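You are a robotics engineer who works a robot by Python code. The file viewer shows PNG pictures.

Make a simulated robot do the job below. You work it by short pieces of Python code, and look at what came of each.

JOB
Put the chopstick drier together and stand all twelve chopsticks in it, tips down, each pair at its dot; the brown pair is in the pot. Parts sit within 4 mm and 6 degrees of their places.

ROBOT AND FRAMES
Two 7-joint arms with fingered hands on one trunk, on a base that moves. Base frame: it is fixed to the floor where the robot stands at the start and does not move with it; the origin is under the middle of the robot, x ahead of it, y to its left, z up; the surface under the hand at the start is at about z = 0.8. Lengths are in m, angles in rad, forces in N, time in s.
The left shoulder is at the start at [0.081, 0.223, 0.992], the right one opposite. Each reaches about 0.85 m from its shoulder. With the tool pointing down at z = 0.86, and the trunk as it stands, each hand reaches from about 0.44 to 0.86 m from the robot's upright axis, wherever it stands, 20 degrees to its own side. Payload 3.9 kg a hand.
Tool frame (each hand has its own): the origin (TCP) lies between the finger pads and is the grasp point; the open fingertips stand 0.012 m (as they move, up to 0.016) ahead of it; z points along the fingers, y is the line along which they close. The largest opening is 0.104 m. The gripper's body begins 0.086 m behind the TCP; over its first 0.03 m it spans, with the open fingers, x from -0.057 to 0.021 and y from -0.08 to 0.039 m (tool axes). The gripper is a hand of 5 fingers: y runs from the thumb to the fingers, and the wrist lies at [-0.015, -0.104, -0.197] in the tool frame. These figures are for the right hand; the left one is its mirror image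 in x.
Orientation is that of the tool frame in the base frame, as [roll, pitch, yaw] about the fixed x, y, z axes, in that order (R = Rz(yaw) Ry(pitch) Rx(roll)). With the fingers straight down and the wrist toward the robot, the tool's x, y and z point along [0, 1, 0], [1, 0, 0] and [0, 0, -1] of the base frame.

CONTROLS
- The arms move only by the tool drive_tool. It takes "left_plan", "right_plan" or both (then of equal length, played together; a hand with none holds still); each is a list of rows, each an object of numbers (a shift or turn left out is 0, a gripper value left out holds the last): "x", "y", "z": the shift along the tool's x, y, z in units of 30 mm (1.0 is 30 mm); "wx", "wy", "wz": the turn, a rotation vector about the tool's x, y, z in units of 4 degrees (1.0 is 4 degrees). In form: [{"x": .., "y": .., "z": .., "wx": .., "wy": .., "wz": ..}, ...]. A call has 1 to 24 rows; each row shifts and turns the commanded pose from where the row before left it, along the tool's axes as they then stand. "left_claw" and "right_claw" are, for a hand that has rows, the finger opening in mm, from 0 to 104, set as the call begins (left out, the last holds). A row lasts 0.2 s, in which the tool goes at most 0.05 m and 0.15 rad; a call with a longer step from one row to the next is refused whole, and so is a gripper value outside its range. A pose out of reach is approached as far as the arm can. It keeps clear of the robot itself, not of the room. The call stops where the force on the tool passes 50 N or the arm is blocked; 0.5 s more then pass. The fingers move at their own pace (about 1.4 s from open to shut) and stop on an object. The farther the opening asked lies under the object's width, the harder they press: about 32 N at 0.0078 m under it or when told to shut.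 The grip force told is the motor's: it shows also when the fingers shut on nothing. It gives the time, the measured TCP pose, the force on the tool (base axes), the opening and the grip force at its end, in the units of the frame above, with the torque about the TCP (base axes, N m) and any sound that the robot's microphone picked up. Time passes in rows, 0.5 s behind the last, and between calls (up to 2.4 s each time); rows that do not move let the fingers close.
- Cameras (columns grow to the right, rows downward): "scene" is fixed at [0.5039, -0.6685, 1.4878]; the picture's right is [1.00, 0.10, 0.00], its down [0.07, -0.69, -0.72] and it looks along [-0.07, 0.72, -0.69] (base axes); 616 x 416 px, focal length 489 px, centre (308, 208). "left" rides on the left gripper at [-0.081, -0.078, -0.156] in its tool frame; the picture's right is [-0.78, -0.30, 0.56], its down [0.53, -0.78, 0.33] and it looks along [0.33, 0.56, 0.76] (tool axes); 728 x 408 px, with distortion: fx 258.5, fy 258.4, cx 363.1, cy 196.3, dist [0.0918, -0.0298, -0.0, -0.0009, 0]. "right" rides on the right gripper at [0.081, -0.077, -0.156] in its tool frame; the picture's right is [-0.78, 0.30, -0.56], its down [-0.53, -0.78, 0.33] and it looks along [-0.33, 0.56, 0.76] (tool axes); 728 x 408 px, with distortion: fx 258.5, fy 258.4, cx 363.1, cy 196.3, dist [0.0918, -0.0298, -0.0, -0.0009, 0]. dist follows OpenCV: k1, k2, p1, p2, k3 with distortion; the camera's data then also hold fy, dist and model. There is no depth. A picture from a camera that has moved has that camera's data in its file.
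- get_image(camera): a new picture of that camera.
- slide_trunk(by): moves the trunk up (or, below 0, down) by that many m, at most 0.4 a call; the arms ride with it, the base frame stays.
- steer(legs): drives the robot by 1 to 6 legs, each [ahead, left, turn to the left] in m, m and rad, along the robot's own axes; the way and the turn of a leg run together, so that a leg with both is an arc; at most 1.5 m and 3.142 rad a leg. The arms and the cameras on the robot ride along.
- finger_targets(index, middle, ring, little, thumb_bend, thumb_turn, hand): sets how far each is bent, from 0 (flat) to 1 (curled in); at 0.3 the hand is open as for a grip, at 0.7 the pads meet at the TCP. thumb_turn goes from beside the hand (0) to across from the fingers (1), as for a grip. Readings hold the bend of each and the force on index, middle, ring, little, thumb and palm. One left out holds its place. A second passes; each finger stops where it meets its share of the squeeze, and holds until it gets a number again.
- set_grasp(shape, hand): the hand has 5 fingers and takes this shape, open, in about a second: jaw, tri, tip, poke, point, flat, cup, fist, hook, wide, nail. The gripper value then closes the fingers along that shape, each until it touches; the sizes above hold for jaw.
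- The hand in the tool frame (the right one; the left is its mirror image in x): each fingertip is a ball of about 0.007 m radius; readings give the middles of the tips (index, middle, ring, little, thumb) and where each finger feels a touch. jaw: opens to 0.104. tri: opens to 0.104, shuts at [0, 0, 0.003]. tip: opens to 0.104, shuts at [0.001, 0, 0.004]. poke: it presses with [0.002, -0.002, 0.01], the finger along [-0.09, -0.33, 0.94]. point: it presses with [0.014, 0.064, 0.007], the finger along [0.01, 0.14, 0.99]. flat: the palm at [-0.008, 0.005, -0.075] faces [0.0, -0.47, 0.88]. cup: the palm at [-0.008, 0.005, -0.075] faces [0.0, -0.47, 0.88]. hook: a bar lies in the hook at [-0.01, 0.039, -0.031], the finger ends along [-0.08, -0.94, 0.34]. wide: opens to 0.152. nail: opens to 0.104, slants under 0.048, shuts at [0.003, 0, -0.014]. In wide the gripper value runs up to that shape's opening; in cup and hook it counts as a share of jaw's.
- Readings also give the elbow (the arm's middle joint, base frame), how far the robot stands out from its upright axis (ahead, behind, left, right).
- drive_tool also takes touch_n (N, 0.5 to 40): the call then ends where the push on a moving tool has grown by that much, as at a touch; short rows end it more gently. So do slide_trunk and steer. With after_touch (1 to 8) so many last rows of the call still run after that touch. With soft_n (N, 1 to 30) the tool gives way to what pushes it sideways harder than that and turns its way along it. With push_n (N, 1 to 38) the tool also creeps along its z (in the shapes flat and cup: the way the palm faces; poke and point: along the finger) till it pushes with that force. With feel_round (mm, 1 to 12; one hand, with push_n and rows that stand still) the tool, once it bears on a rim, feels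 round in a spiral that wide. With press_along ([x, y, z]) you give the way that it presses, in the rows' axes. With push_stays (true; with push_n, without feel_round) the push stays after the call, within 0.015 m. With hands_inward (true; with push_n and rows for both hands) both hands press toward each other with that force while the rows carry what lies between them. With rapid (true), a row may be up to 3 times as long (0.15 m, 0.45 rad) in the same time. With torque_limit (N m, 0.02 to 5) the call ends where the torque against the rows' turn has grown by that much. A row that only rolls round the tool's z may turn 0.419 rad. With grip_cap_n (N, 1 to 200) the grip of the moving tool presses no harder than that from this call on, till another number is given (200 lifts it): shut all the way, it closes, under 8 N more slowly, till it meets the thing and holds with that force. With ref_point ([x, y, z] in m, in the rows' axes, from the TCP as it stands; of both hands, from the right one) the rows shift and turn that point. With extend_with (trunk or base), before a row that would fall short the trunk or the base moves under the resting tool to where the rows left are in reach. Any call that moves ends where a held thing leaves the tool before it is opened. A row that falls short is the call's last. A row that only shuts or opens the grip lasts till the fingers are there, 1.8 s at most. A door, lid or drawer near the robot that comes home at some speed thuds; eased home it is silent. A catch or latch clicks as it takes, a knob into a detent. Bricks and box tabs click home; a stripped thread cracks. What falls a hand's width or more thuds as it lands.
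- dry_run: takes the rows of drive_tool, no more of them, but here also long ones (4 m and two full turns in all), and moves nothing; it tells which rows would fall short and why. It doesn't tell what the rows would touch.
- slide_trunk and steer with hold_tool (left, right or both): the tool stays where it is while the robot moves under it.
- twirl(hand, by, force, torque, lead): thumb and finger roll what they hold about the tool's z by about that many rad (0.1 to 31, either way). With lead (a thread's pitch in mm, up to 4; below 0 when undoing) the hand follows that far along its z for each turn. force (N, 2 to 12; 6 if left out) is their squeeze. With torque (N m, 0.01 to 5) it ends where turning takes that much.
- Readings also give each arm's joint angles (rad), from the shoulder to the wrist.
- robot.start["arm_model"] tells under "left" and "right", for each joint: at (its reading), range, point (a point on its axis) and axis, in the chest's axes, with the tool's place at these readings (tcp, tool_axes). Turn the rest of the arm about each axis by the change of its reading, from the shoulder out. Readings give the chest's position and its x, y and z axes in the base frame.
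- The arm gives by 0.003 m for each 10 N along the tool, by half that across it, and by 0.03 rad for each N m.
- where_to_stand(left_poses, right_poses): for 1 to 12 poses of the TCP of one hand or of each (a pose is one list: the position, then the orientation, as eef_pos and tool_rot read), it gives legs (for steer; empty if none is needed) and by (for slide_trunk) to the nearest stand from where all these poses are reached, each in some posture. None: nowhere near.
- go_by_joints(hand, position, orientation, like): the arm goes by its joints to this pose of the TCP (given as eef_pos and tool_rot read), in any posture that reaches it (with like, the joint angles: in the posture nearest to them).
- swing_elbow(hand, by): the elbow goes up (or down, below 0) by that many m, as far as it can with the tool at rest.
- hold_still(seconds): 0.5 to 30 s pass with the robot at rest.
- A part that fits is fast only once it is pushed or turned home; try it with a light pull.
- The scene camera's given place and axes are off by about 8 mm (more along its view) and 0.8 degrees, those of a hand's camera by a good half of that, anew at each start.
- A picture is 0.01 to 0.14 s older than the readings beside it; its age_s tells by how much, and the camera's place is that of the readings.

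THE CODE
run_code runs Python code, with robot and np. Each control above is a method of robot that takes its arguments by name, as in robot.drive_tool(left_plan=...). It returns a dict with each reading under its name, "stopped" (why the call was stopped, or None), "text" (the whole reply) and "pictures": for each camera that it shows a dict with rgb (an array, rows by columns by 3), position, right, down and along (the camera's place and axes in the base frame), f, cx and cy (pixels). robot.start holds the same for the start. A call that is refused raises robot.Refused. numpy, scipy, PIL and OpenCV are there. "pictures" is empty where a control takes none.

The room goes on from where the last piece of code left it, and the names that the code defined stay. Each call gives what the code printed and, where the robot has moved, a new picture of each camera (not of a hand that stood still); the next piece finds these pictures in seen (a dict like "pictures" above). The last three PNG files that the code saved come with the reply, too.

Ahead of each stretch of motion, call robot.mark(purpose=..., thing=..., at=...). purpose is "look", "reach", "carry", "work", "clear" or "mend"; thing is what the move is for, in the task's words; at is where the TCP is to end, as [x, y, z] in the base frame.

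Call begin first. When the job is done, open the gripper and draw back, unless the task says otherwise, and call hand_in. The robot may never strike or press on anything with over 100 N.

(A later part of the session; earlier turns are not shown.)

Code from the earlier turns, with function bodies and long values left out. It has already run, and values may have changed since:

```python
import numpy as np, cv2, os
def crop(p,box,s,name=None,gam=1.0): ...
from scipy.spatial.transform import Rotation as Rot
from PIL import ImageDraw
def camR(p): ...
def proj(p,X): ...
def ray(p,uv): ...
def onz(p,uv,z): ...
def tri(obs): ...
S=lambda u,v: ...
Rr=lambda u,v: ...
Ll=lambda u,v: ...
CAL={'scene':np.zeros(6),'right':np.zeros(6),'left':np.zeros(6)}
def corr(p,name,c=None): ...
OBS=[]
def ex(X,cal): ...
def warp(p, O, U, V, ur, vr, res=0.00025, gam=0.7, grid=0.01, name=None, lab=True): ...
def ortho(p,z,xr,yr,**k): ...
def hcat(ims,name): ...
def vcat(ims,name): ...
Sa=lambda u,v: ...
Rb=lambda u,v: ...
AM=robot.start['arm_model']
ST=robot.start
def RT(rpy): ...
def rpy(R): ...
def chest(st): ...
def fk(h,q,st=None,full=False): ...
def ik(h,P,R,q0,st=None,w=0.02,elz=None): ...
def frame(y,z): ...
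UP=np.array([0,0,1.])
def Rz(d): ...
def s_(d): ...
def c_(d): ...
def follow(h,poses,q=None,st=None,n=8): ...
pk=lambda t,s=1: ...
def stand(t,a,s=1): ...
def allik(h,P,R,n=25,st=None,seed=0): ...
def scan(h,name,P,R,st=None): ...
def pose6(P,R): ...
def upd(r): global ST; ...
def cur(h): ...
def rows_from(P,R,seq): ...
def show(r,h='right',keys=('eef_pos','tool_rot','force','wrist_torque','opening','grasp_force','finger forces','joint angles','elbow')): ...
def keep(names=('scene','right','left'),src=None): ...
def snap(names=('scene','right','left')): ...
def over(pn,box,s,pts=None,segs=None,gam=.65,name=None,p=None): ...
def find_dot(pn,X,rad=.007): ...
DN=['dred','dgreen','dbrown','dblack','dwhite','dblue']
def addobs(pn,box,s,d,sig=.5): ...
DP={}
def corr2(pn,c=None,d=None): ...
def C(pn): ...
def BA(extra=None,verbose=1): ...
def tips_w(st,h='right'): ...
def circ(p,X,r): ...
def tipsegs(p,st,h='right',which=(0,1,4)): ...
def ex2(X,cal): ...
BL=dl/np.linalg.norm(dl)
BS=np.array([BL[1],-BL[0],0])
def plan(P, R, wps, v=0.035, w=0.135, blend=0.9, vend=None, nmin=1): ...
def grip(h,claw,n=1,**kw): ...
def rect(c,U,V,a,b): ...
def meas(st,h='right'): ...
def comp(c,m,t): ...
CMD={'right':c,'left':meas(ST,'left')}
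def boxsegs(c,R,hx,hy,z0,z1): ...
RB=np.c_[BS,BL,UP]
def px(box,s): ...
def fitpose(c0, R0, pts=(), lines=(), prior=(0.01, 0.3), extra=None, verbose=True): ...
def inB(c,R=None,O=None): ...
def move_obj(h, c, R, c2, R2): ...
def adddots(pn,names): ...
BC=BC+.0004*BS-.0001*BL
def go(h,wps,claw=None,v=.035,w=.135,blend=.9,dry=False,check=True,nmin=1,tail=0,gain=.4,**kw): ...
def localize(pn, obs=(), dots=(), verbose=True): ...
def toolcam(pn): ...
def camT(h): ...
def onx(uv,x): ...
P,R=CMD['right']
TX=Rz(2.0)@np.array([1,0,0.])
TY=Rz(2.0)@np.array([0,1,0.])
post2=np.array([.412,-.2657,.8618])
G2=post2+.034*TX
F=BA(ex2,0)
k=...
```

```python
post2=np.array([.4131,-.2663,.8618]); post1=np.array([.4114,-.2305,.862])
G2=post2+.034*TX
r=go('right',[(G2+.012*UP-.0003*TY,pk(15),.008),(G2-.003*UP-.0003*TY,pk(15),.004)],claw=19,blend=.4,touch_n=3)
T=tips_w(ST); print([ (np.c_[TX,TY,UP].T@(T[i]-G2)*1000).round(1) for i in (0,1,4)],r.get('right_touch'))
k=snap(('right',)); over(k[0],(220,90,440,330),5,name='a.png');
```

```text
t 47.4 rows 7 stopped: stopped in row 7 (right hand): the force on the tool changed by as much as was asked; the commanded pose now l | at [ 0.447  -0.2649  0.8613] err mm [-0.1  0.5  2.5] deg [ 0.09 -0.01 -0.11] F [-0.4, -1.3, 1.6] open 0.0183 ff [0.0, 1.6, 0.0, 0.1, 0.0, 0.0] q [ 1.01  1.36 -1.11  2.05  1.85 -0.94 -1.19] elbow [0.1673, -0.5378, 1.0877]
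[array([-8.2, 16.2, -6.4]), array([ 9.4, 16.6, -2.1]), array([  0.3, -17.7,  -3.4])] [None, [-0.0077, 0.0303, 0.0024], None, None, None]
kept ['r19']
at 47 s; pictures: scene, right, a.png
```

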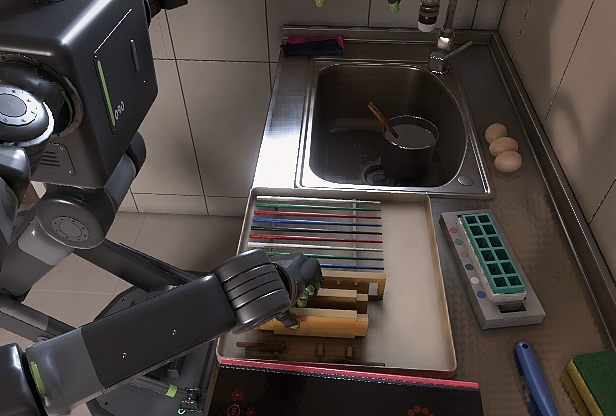

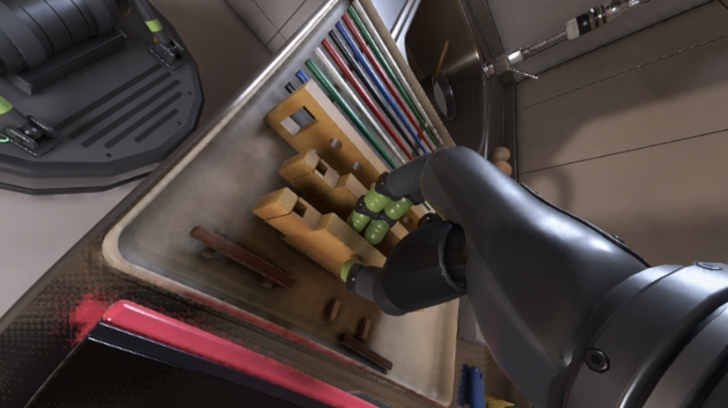

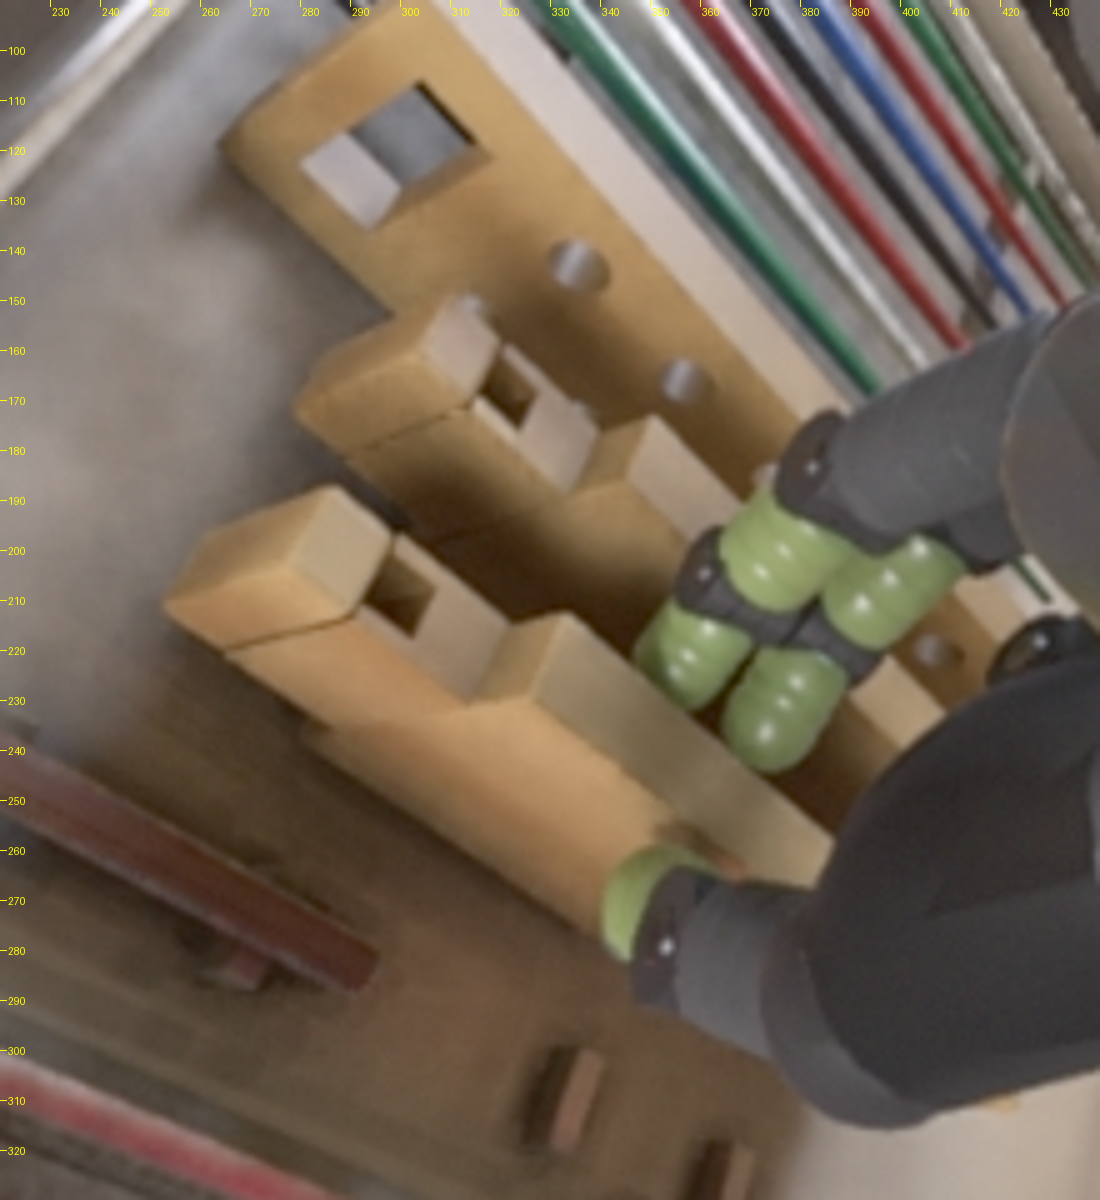

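```python
P,R=CMD['right']; print(P,cur('right')[0])
r=go('right',[(P-.0035*TY-.0026*UP,R,.002)],blend=.3,touch_n=3)
T=tips_w(ST); print([ (np.c_[TX,TY,UP].T@(T[i]-G2)*1000).round(1) for i in (0,1,4)],r.get('right_touch'))
r=grip('right',0,grip_cap_n=18)
T=tips_w(ST); print([ (np.c_[TX,TY,UP].T@(T[i]-G2)*1000).round(1) for i in (0,1,4)])
k=snap(('right',)); over(k[0],(220,90,440,330),5,name='a.png');
P,R=CMD['right']
Pp=BC+.099*BL-.021*BS; Pp[2]=BC[2]+.09+.04
D=np.c_[-UP,-BL,-BS]@np.c_[TX,TY,UP].T
Rp=D@R
ax=Rot.from_matrix(D).as_rotvec(); print(ax,np.degrees(np.linalg.norm(ax)))
```

```text
[ 0.4471 -0.2654  0.8613] [ 0.447  -0.2649  0.8613]
t 48.2 rows 3 stopped:  | at [ 0.4475 -0.2674  0.8586] err mm [ 0.3  1.5 -0.1] deg [ 0.14 -0.01 -0.09] F [0.5, 0.6, 3.3] open 0.0192 ff [0.1, 2.8, 0.1, 0.0, 0.2, 0.0] q [ 1.01  1.37 -1.11  2.05  1.86 -0.94 -1.21] elbow [0.1627, -0.5377, 1.0879]
[array([-7.8, 13.7, -9.1]), array([ 9.9, 14.9, -4.5]), array([  1.5, -19.7,  -6.5])] [None, [-0.0069, 0.0315, 0.0029], None, None, None]
t 49.1 stopped: None open 0.0097 grip 17.7 ff [7.8, 11.0, 0.1, 0.0, 14.7, 0.0] F [1.4, -0.2, 3.5] 
  tips [[0.0088, 0.0114, 0.0041], [-0.0085, 0.0115, 0.0042], [-0.0003, -0.0132, 0.0028]] {'right_touch': [[0.0085, 0.0064, 0.0039], [-0.0095, 0.0084, 0.0031], None, None, [0.0002, -0.008, 0.0024]]}
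[array([-6.9,  8.6, -9.6]), array([ 9.9,  8.7, -5.2]), array([  1.5, -16. ,  -6. ])]
kept ['r20']
[ 2.1287  0.2496 -2.1361] 173.37535131140555
at 49 s; pictures: scene, right, a.png
```

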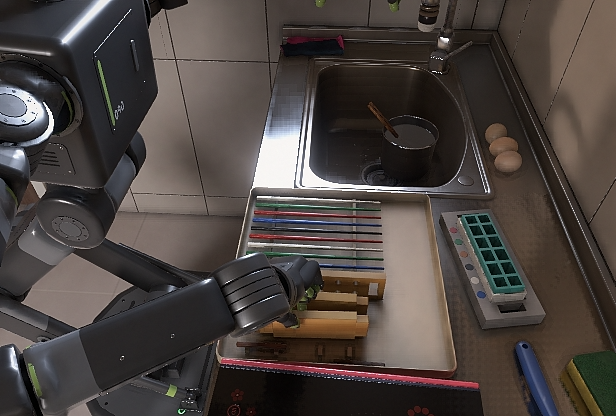

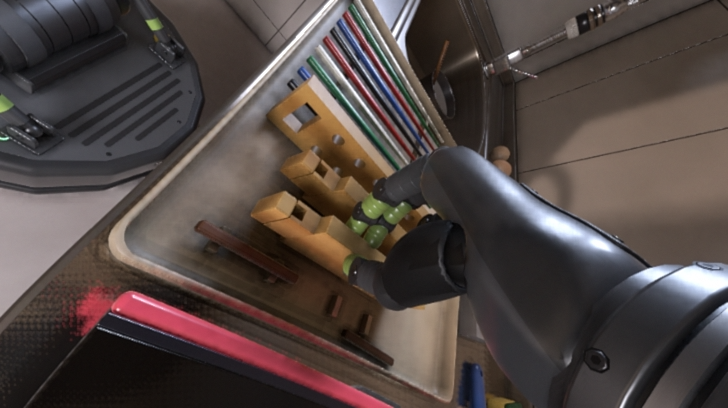

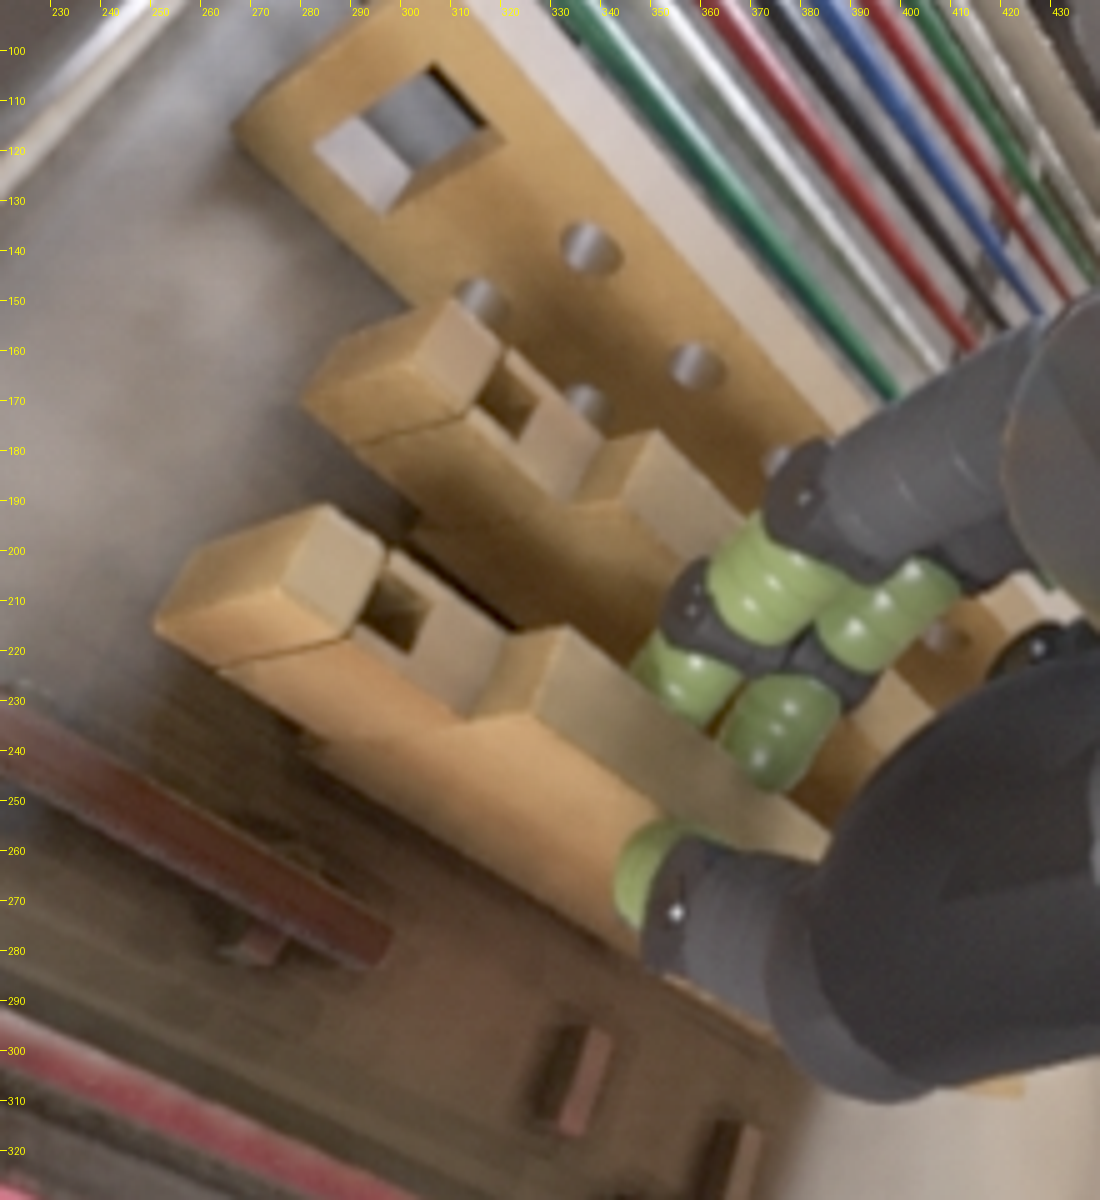

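```python
def rotpart(D,s): return Rot.from_rotvec(Rot.from_matrix(D).as_rotvec()*s).as_matrix()
ML=BC+.099*BL; MR=BC-.099*BL
P,R=CMD['right']
Pseat=ML-.0242*BS+.0895*UP
wps=[(P+.07*UP,R,.022),(np.array([.58,-.16,1.0]),rotpart(D,.5)@R),(Pseat+.062*UP,D@R),(Pseat+.024*UP,D@R,.014)]
go('right',wps,dry=True)
follow('right',[(str(i),a[0],a[1]) for i,a in enumerate(wps)]);
```

```text
DRY 30 rows: every row is in reach
0              [ 1.13  1.38 -1.03  2.07  1.94 -1.1  -1.12] err 0.000 0.000 worst 0.000 elbow [ 0.16 -0.54  1.1 ] wrist [ 0.41 -0.37  1.12] turn 0
1              [ 0.49  0.91 -0.42  2.16  0.62 -0.55  0.82] err 0.000 0.000 worst 0.000 elbow [ 0.19 -0.48  0.95] wrist [ 0.41 -0.29  1.05] turn 86
2              [ 0.65 -0.38 -0.44  1.4  -1.14 -1.2   2.32] err 0.000 0.000 worst 0.000 elbow [ 0.27 -0.09  0.89] wrist [0.5  0.05 1.02] turn 86
3              [ 0.61 -0.36 -0.46  1.35 -1.18 -1.17  2.42] err 0.000 0.000 worst 0.000 elbow [ 0.26 -0.1   0.88] wrist [0.5  0.05 0.98] turn 0
at 49 s; pictures: scene
```

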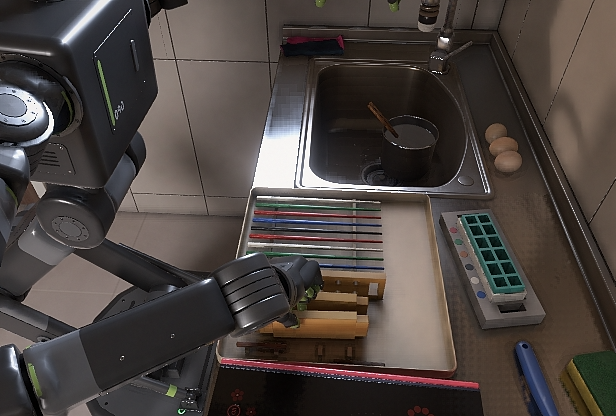

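```python
robot.mark(purpose='carry',thing='post',at=Pseat.tolist())
r=go('right',[(P+.07*UP-.002*TY,R,.022)],blend=.6)
print(r['right_touch'])
if r['right_grasp_force']>5 and r['right_opening']>.005:
    r=go('right',[(np.array([.58,-.16,1.0]),rotpart(D,.5)@R),(Pseat+.058*UP,D@R)],w=.143,blend=.7)
    print(r['right_touch'],r['right_fingertips'])
```

```text
t 50.6 rows 5 stopped:  | at [ 0.4464 -0.2708  0.929 ] err mm [-0.9  0.1  0.3] deg [-0.04  0.22 -0.08] F [0.0, 0.8, -0.5] open 0.0081 ff [8.7, 7.7, 0.0, 0.1, 16.3, 0.0] q [ 1.12  1.39 -1.    2.07  1.94 -1.1  -1.12] elbow [0.1613, -0.5393, 1.1025]
[[0.009, 0.0056, 0.0039], [-0.0095, 0.0068, 0.0034], None, None, [0.0007, -0.0081, 0.0029]]
t 56.1 rows 23 stopped:  | at [ 0.7155 -0.0153  0.9744] err mm [ 0.   1.  -2.4] deg [-0.36 -0.31  0.05] F [-0.2, -0.1, -1.3] open 0.0082 ff [9.2, 8.2, 0.0, 0.1, 17.4, 0.0] q [ 0.72 -0.24 -0.62  1.41 -1.   -1.35  2.41] elbow [0.2953, -0.132, 0.8865]
[[0.0096, 0.0063, 0.0034], [-0.0093, 0.0072, 0.0027], None, None, [0.0002, -0.0082, 0.0031]] [[0.009, 0.0109, 0.0042], [-0.0085, 0.0115, 0.0042], [-0.0249, -0.0052, -0.0667], [-0.0369, -0.0041, -0.0704], [-0.0003, -0.0124, 0.0023]]
at 56 s; pictures: scene, right
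```

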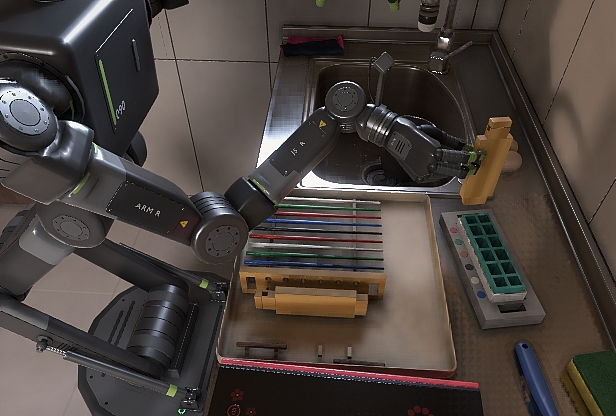

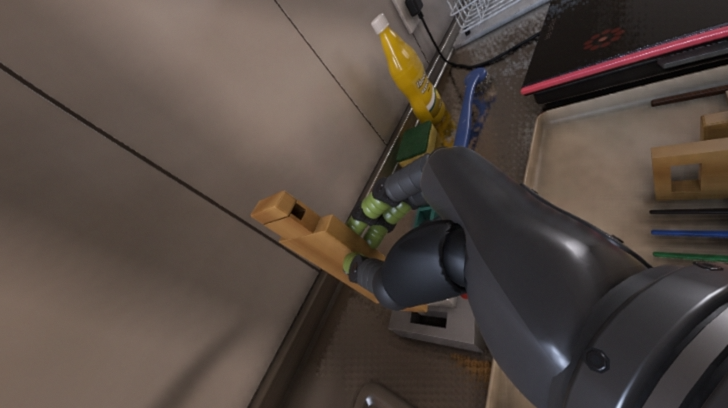

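```python
r=upd(robot.swing_elbow(hand='right',by=0.06)); show(r)
k=snap()
print(k)
```

```text
t 57.5 stopped: None
   eef_pos [0.716, -0.0182, 0.9741]
   tool_rot [3.113, -1.313, 0.225]
   force [-0.6, -0.2, -0.3]
   wrist_torque [0.02, 0.03, 0.03]
   opening 0.0088
   grasp_force 18.0
   finger forces [8.8, 9.1, 0.1, 0.0, 17.7, 0.0]
   joint angles [1.031, 0.031, -1.11, 1.417, -0.518, -1.658, 2.735]
   elbow [0.3669, -0.2123, 0.9463]
kept ['s19', 'r21', 'l8']
['s19', 'r21', 'l8']
at 57 s; pictures: scene
```

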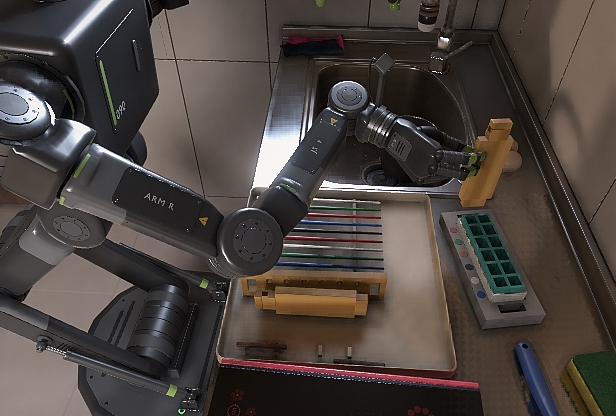

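```python
# post frame: origin at the middle of the lower shoulder plane; x wide, y thick, z up
PW,PT,PH=.0272,.007,.124; TW,TL=.0195,.0165; UW=.015
def postsegs(c,R): return boxsegs(c,R,PW,PT,0,PH)+boxsegs(c,R,TW,PT,0,-TL)+boxsegs(c,R,UW,PT,PH,PH+.0205)
P,R=cur('right'); c0=P+.0242*BS-.0895*UP
sg=postsegs(c0,RB)+rect(ML,BS,BL,.0203,.0075)
over(k[1],(240,180,490,360),6,segs=sg,pts=F,name='a.png')
over(k[0],(435,105,535,245),9,segs=sg,name='b.png')
over(k[2],(410,40,560,175),8,segs=sg,name='c.png');
```

```text
at 57 s; pictures: a.png, b.png, c.png
```

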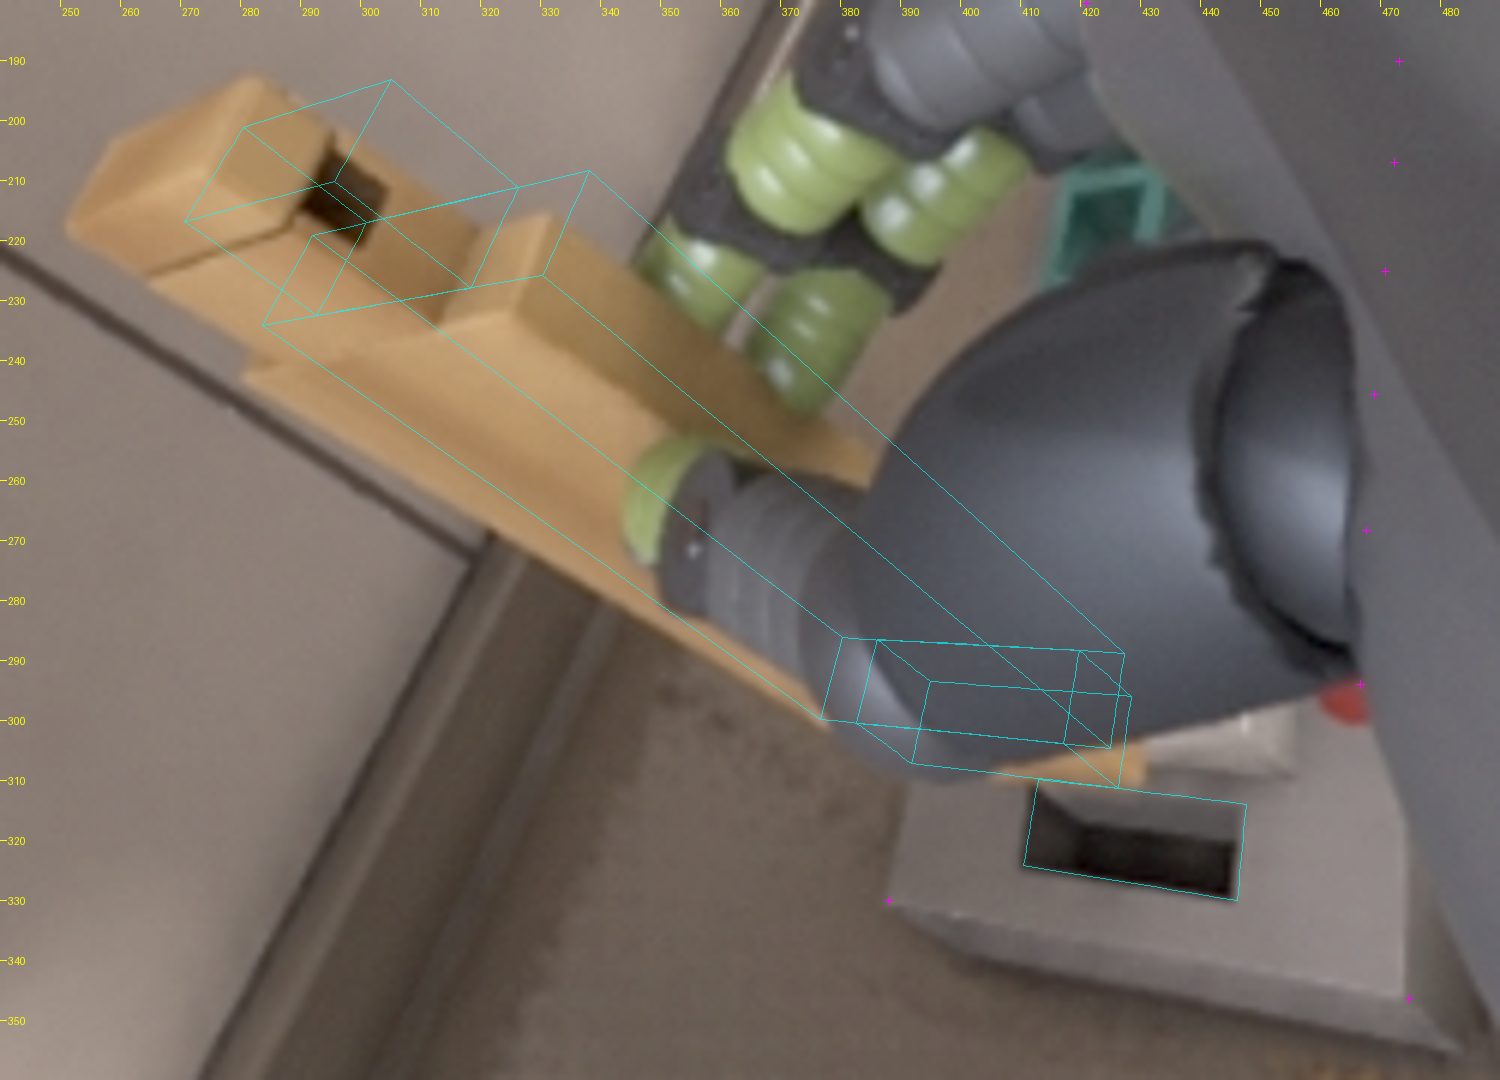

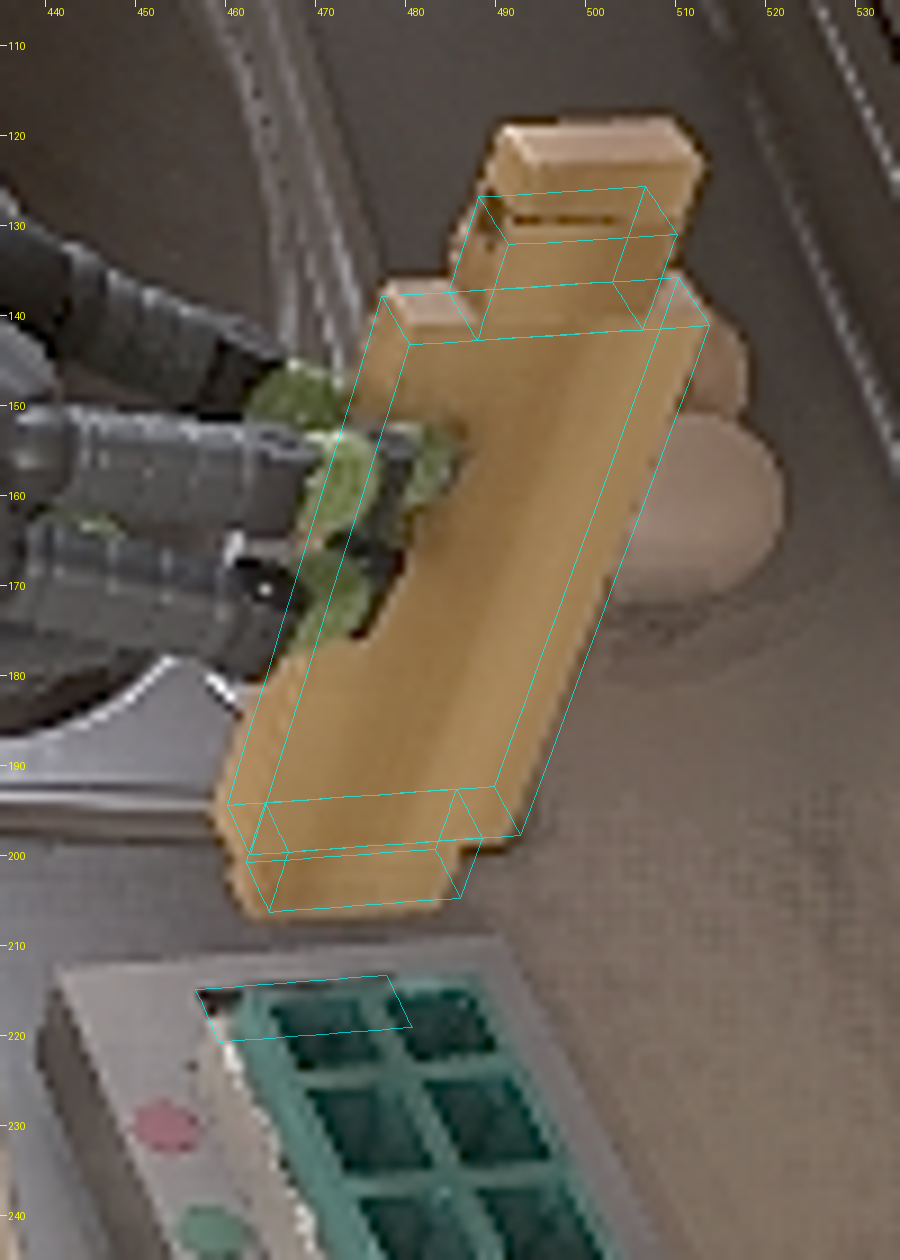

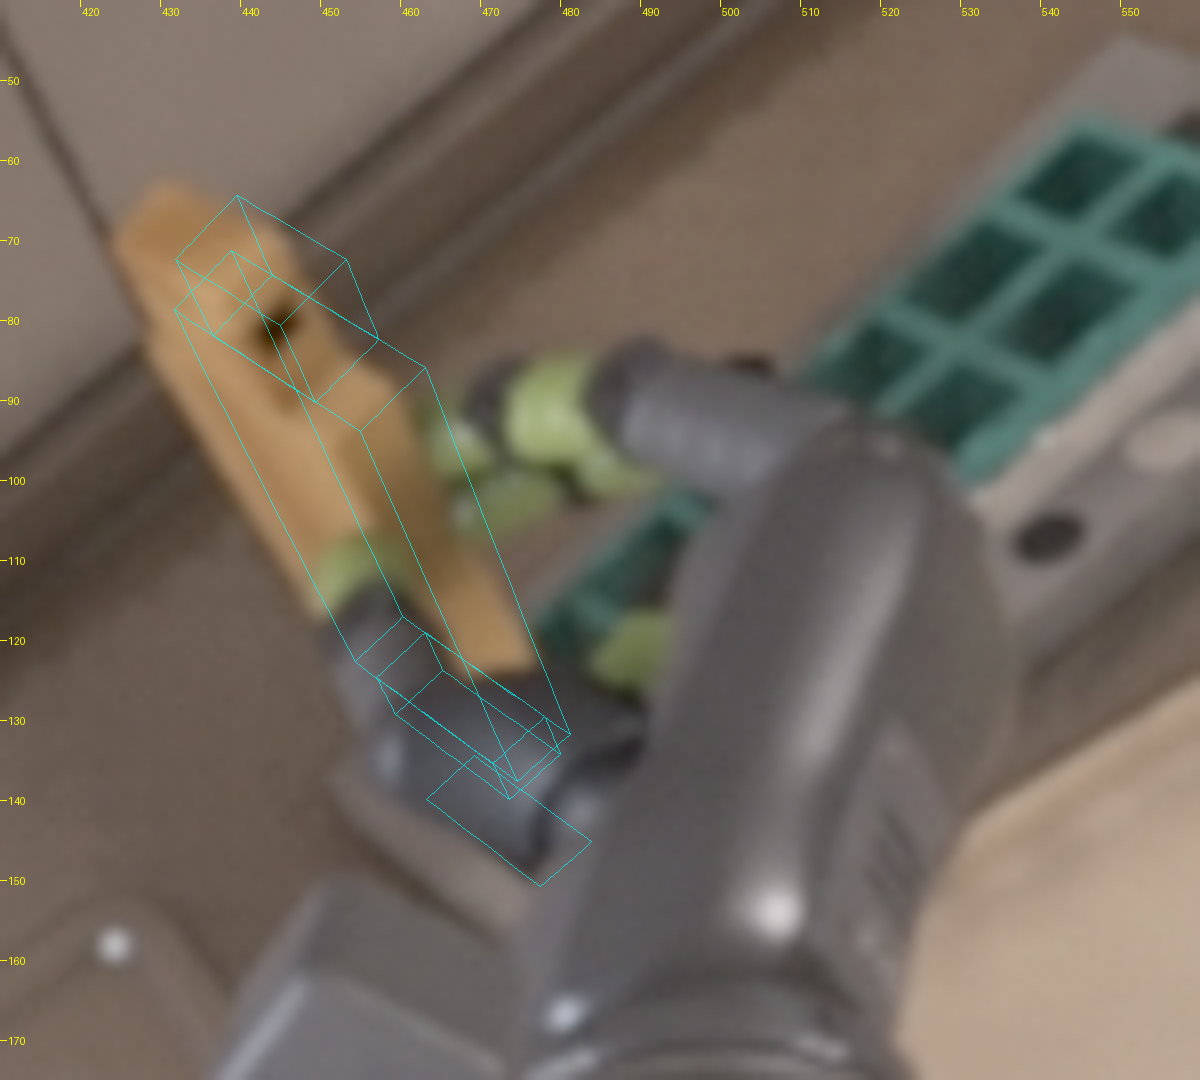

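```python
O=post2-.007*TY
vcat([warp(C(n),O,TX,UP,(-.04,.15),(-.062,.008),res=.00015,grid=.005) for n in ('s1','r18')]+[warp(C('s19'),post1-.007*TY,TX,UP,(-.04,.15),(-.062,.008),res=.00015,grid=.005)],'a.png')
O=np.array([.350,-.2013,.862]); PX=np.array([.5805-.3504,-.1918+.2013,0]); PX/=np.linalg.norm(PX); print(np.degrees(np.arctan2(PX[1],PX[0])))
vcat([warp(C(n),O,PX,UP,(-.01,.24),(-.062,.008),res=.00018,grid=.005) for n in ('s19','r18')],'b.png')
```

```text
2.364193613498107
at 57 s; pictures: a.png, b.png
```

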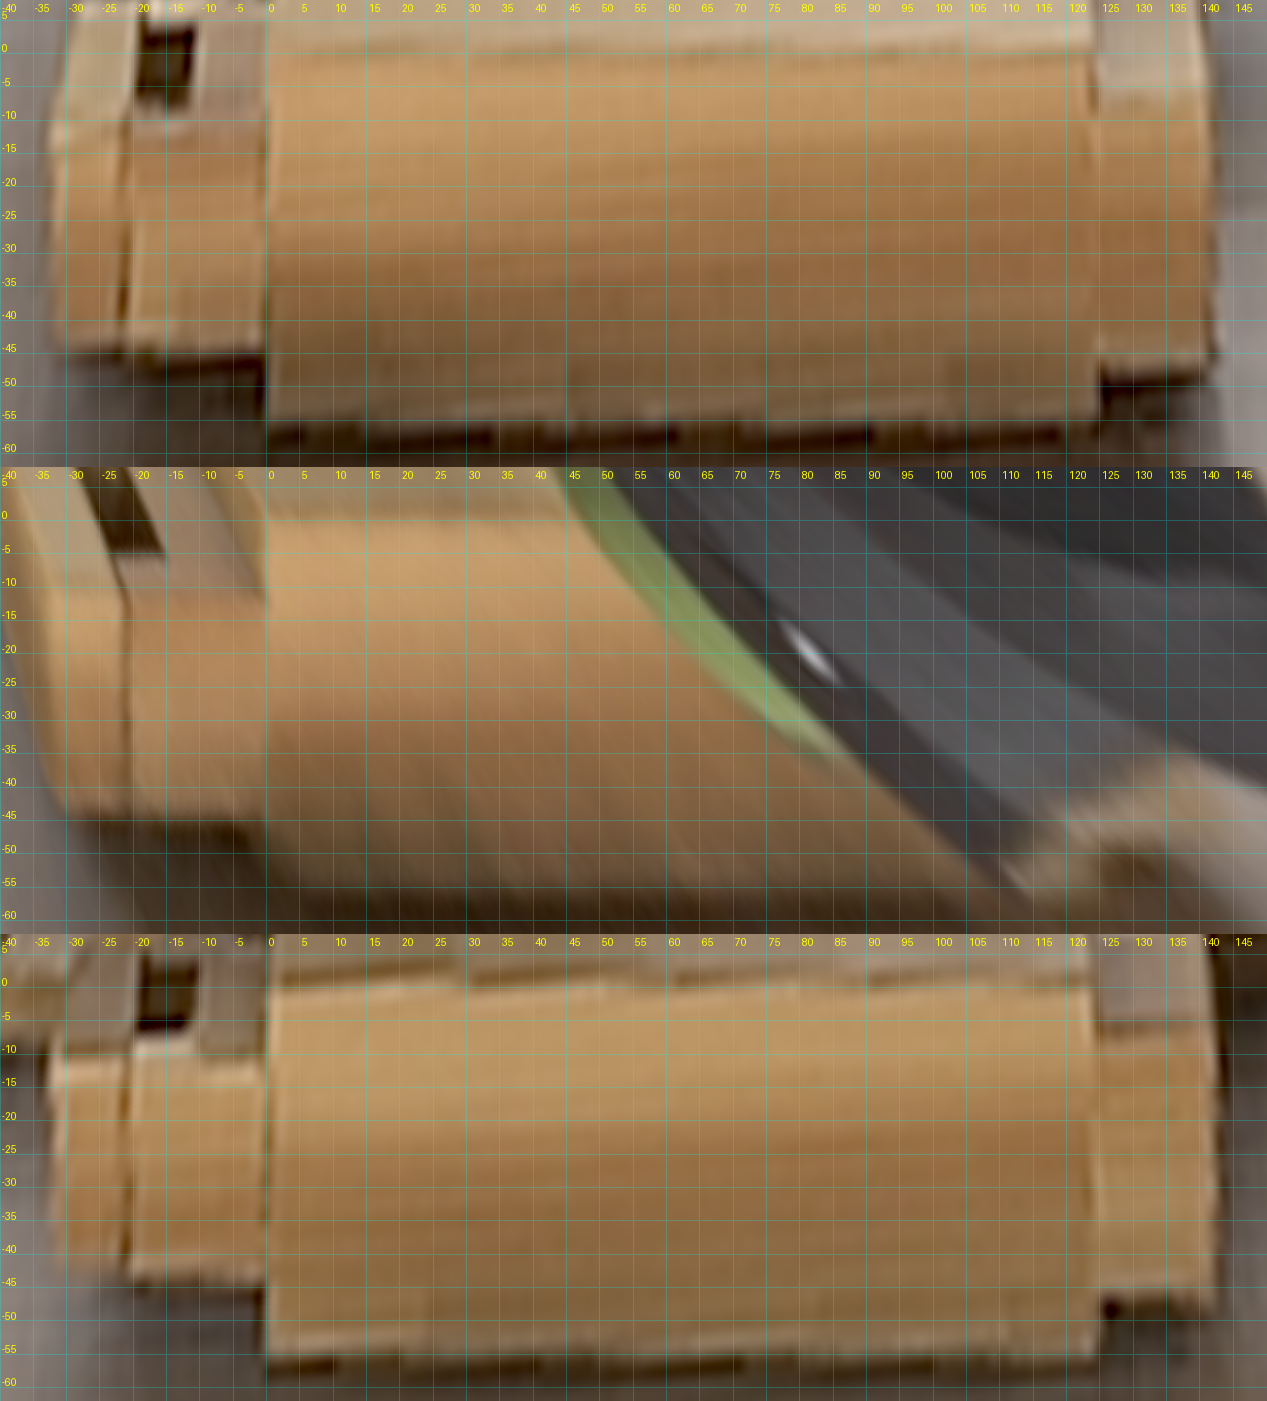

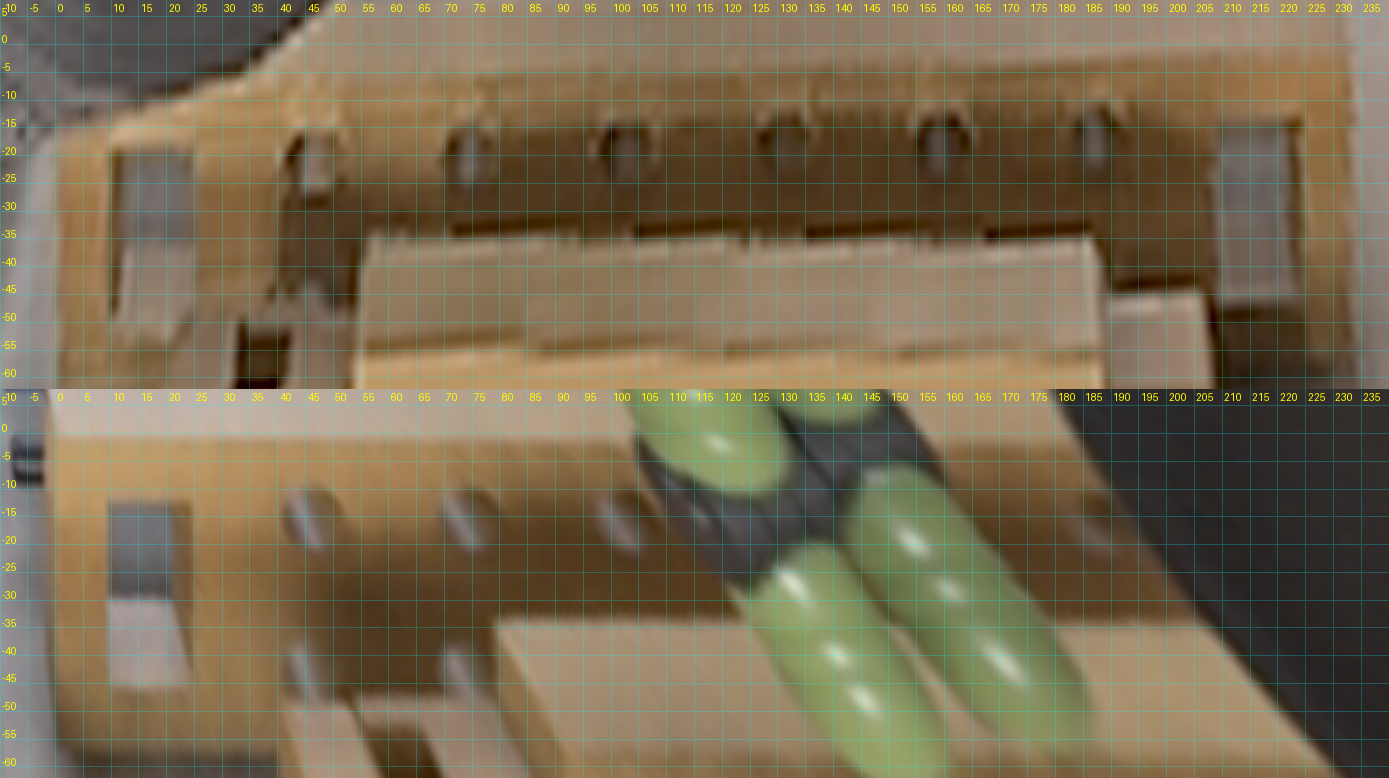

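```python
def axes(h,q,st=None):
    m=AM[h]; cp,cR=chest(st or ST); R=np.eye(3); out=[]
    for i in range(7):
        a=np.array(m['axis'][i]); a=a/np.linalg.norm(a); out.append(cR@R@a); R=R@Rot.from_rotvec(a*(q[i]-m['at'][i])).as_matrix()
    return out
def cylpts(c,a,r,hl,n=24,m=5):
    u=np.cross(a,[.1,.2,1]); u/=np.linalg.norm(u); v=np.cross(a,u); th=np.linspace(0,2*np.pi,n,endpoint=False)
    return np.concatenate([c+s*hl*a+r*(np.outer(np.cos(th),u)+np.outer(np.sin(th),v)) for s in np.linspace(-1,1,m)])
def armpts(h,q,st=None):
    P,R,pts=fk(h,q,st,True); ax=axes(h,q,st); e,w=pts[3],pts[5]; f=(w-e)/np.linalg.norm(w-e); s=pts[1]; u=(e-s)/np.linalg.norm(e-s)
    return np.concatenate([cylpts(e,ax[3],.044,.05),cylpts((e+w)/2,f,.04,.14,16,9),cylpts(w,ax[5],.036,.045),cylpts((e+s)/2,u,.045,.14,16,7)])
q=np.array(ST['right_joint angles']); A=armpts('right',q); uv=proj(C('s19'),A[:120])
im=over('s19',(180,170,400,330),6); d=ImageDraw.Draw(im)
for u,v in (uv-[180,170])*6: d.ellipse([u-2,v-2,u+2,v+2],fill=(255,0,255))
im.save('a.png')
hcat([ortho(C('s1'),.862,(.33,.60),(-.25,-.16),res=.0004),ortho(C('s19'),.862,(.33,.60),(-.25,-.16),res=.0004)],'b.png')
def boxdist(A,c,R,hw):
    d=np.abs((A-c)@R)-hw; return (np.linalg.norm(np.maximum(d,0),axis=1)+np.minimum(d.max(1),0)).min()
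plate_box=(np.array([.465,-.191,.8345]),Rz(2.3),np.array([.116,.006,.0275]))
P,R=cur('right')
for ez in (.886,.9,.915,.93,.946):
    qq,*e=ik('right',P,R,q,w=.0005,elz=ez); print(ez,qq.round(2),e[2].round(3),round(boxdist(armpts('right',qq),*plate_box),3))
print('seated')
for ez in (.9,.92,.94,.96,.98):
    qq,*e=ik('right',Pseat,R,q,w=.0005,elz=ez); print(ez,qq.round(2),e[2].round(3),round(boxdist(armpts('right',qq),*plate_box),3))
```

```text
0.886 [ 0.73 -0.23 -0.62  1.41 -0.98 -1.35  2.42] [ 0.296 -0.136  0.886] 0.017
0.9 [ 0.82 -0.12 -0.79  1.41 -0.82 -1.47  2.52] [ 0.322 -0.169  0.9  ] 0.009
0.915 [ 0.9  -0.05 -0.91  1.41 -0.71 -1.55  2.6 ] [ 0.339 -0.19   0.915] 0.007
0.93 [ 0.97 -0.   -1.01  1.41 -0.61 -1.6   2.67] [ 0.353 -0.204  0.93 ] 0.003
0.946 [ 1.03  0.03 -1.1   1.41 -0.52 -1.64  2.74] [ 0.365 -0.215  0.946] 0.019
seated
0.9 [ 0.84 -0.05 -0.95  1.32 -0.75 -1.49  2.72] [ 0.326 -0.191  0.9  ] 0.003
0.92 [ 0.93  0.01 -1.1   1.32 -0.61 -1.56  2.81] [ 0.345 -0.208  0.92 ] 0.004
0.94 [ 1.02  0.05 -1.23  1.32 -0.49 -1.61  2.9 ] [ 0.361 -0.218  0.94 ] 0.014
0.96 [ 1.1   0.07 -1.35  1.32 -0.38 -1.65  2.98] [ 0.374 -0.225  0.96 ] 0.036
0.98 [ 1.1   0.07 -1.35  1.32 -0.37 -1.65  2.98] [ 0.374 -0.225  0.961] 0.037
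at 57 s; pictures: a.png, b.png
```

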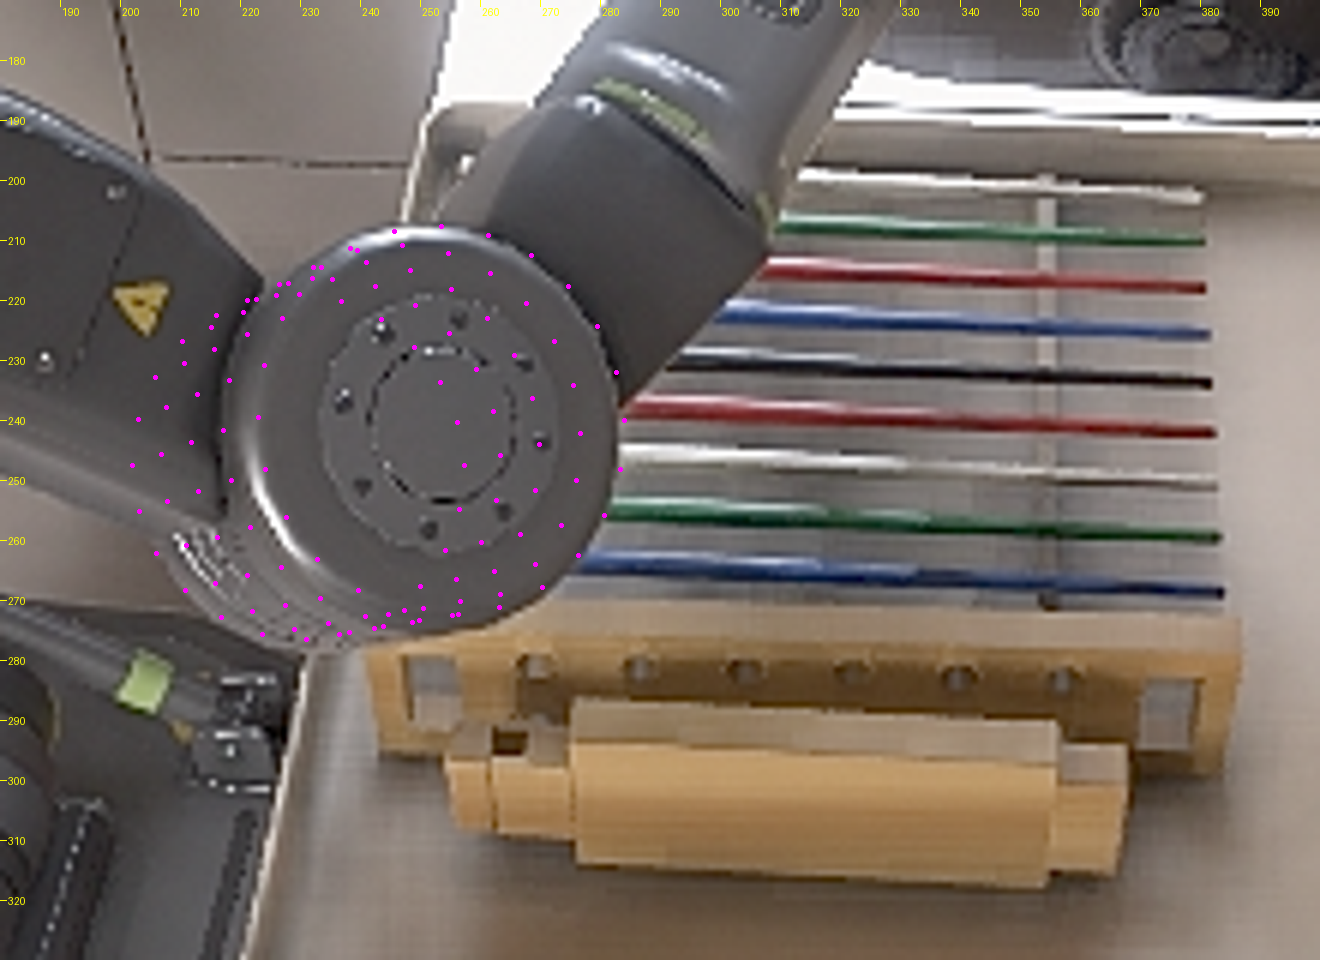

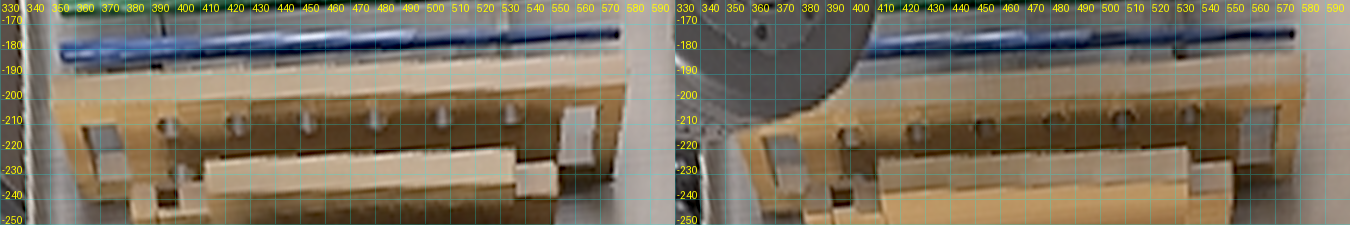

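```python
def fake(dz,dx,pitch):
    st=dict(ST); st['chest position']=(np.array(ST['chest position'])+[dx,0,dz]).tolist(); st['chest axes']=Rot.from_euler('y',pitch,degrees=True).as_matrix().T.tolist(); return st
for st,name in ((fake(.054,-.02,.5),'+5'),(fake(.085,-.02,0),'+8')):
  for nm,Pq in (('L',Pseat),('R',Pseat-.198*BL)):
    for ez in (.92,.95,.98):
        qq,*e=ik('right',Pq,R,q,st,w=.0005,elz=ez); print(name,nm,ez,qq.round(2),e[2].round(3),round(e[0],4),round(boxdist(armpts('right',qq,st),*plate_box),3))
PW,PT,PH=.0278,.007,.124; TW,TL=.020,.017; UW=.016; UH=.0205
a=px((240,180),6); b=px((435,105),9); l=px((410,40),8)
localize('r21',obs=[(ML+.0203*BS+.0075*BL,a(1024,867),.5),(ML-.0203*BS+.0075*BL,a(1238,902),.5),(BC-.0478*BS+.1157*BL,a(1402,997),.5)])
rr,ss,ll=C('r21'),C('s19'),C('l8')
cp,Rp=fitpose(c0,RB,pts=[(rr,(-PW,PT,PH),a(507,306),.5),(rr,(-PW,-PT,PH),a(547,211),.5),(rr,(PW,PT,PH),a(240,378),.7),(rr,(-UW,PT,PH),a(438,325),.7),(rr,(UW,PT,PH+UH),a(148,281),.7),(rr,(-UW,PT,PH+UH),a(288,233),.7),
  (rr,(-TW,PT,-TL),a(1145,783),1),(ss,(-PW,PT,PH),b(384,281),.5),(ss,(-PW,-PT,PH),b(410,324),.5),(ss,(PW,-PT,PH),b(713,316),.7),(ss,(TW,-PT,-TL),b(441,910),.6),(ss,(-TW,-PT,-TL),b(255,919),.6),(ss,(PW,-PT,0),b(503,845),.6)],
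  lines=[(rr,(PW,PT,PH),(PW,PT,0),a(822,726),.5),(rr,(-PW,-PT,PH),(-PW,-PT,0),a(880,447),.5),(ll,(PW,PT,PH),(PW,PT,0),l(312,612),.7),(ll,(PW,PT,PH),(PW,PT,0),l(147,350),.7)])
print(inB(cp,Rp,ML),'tenon end',inB(cp+Rp@[0,0,-TL],None,ML))
sg=postsegs(cp,Rp)
hcat([over('r21',(240,180,490,360),4,segs=sg),over('s19',(435,105,535,245),5,segs=sg)],'a.png')
```

```text
+5 L 0.92 [ 0.56 -0.31 -0.47  1.09 -1.26 -1.08  2.7 ] [ 0.248 -0.112  0.93 ] 0.0 0.079
+5 L 0.95 [ 0.73 -0.1  -0.91  1.09 -0.85 -1.33  2.85] [ 0.296 -0.172  0.95 ] 0.0 0.06
+5 L 0.98 [ 0.87 -0.03 -1.17  1.09 -0.61 -1.44  2.98] [ 0.325 -0.195  0.977] 0.0 0.055
+5 R 0.92 [ 0.58  0.13 -0.46  1.28 -0.83 -0.94  2.6 ] [ 0.263 -0.256  0.92 ] 0.0 0.033
+5 R 0.95 [ 0.7   0.3  -0.78  1.28 -0.65 -1.09  2.8 ] [ 0.286 -0.305  0.95 ] 0.0 0.041
+5 R 0.98 [ 0.82  0.39 -1.03  1.28 -0.51 -1.17  2.94] [ 0.304 -0.33   0.98 ] 0.0 0.042
+8 L 0.92 [ 0.54 -0.31 -0.47  0.99 -1.31 -1.05  2.81] [ 0.247 -0.112  0.961] 0.0 0.095
+8 L 0.95 [ 0.54 -0.31 -0.47  0.99 -1.31 -1.05  2.81] [ 0.247 -0.113  0.961] 0.0 0.095
+8 L 0.98 [ 0.72 -0.11 -0.95  0.99 -0.86 -1.3   2.95] [ 0.294 -0.168  0.98 ] 0.0 0.089
+8 R 0.92 [ 0.49 -0.08 -0.14  1.19 -1.1  -0.7   2.54] [ 0.244 -0.194  0.938] 0.0 0.043
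+8 R 0.95 [ 0.56  0.13 -0.49  1.19 -0.89 -0.9   2.72] [ 0.261 -0.256  0.95 ] 0.0 0.041
+8 R 0.98 [ 0.69  0.29 -0.84  1.19 -0.68 -1.06  2.9 ] [ 0.285 -0.303  0.98 ] 0.0 0.042
r21 3 pose fix [-0.  -0.1 -0.2 -0.4 -0.1  0.2] res 1.8
res [-0.   0.9  0.4 -1.4 -0.2  0.2  0.5  0.5 -0.4  0.4  0.7 -0.2  0.2  0.2  0.5 -0.3  1.  -0.1  0.3 -0.4  0.1 -0.5 -0.5 -0.3  0.2 -0.7  0.5 -0.3  0.8  0.4] 
sd mm [0.47 0.39 0.3 ] deg [0.2  0.25 0.48]
(array([-3.1, -1.9, 54.9]), array([-2.31,  3.06,  1.63])) tenon end [-4.  -2.6 38. ]
at 57 s; pictures: a.png
```

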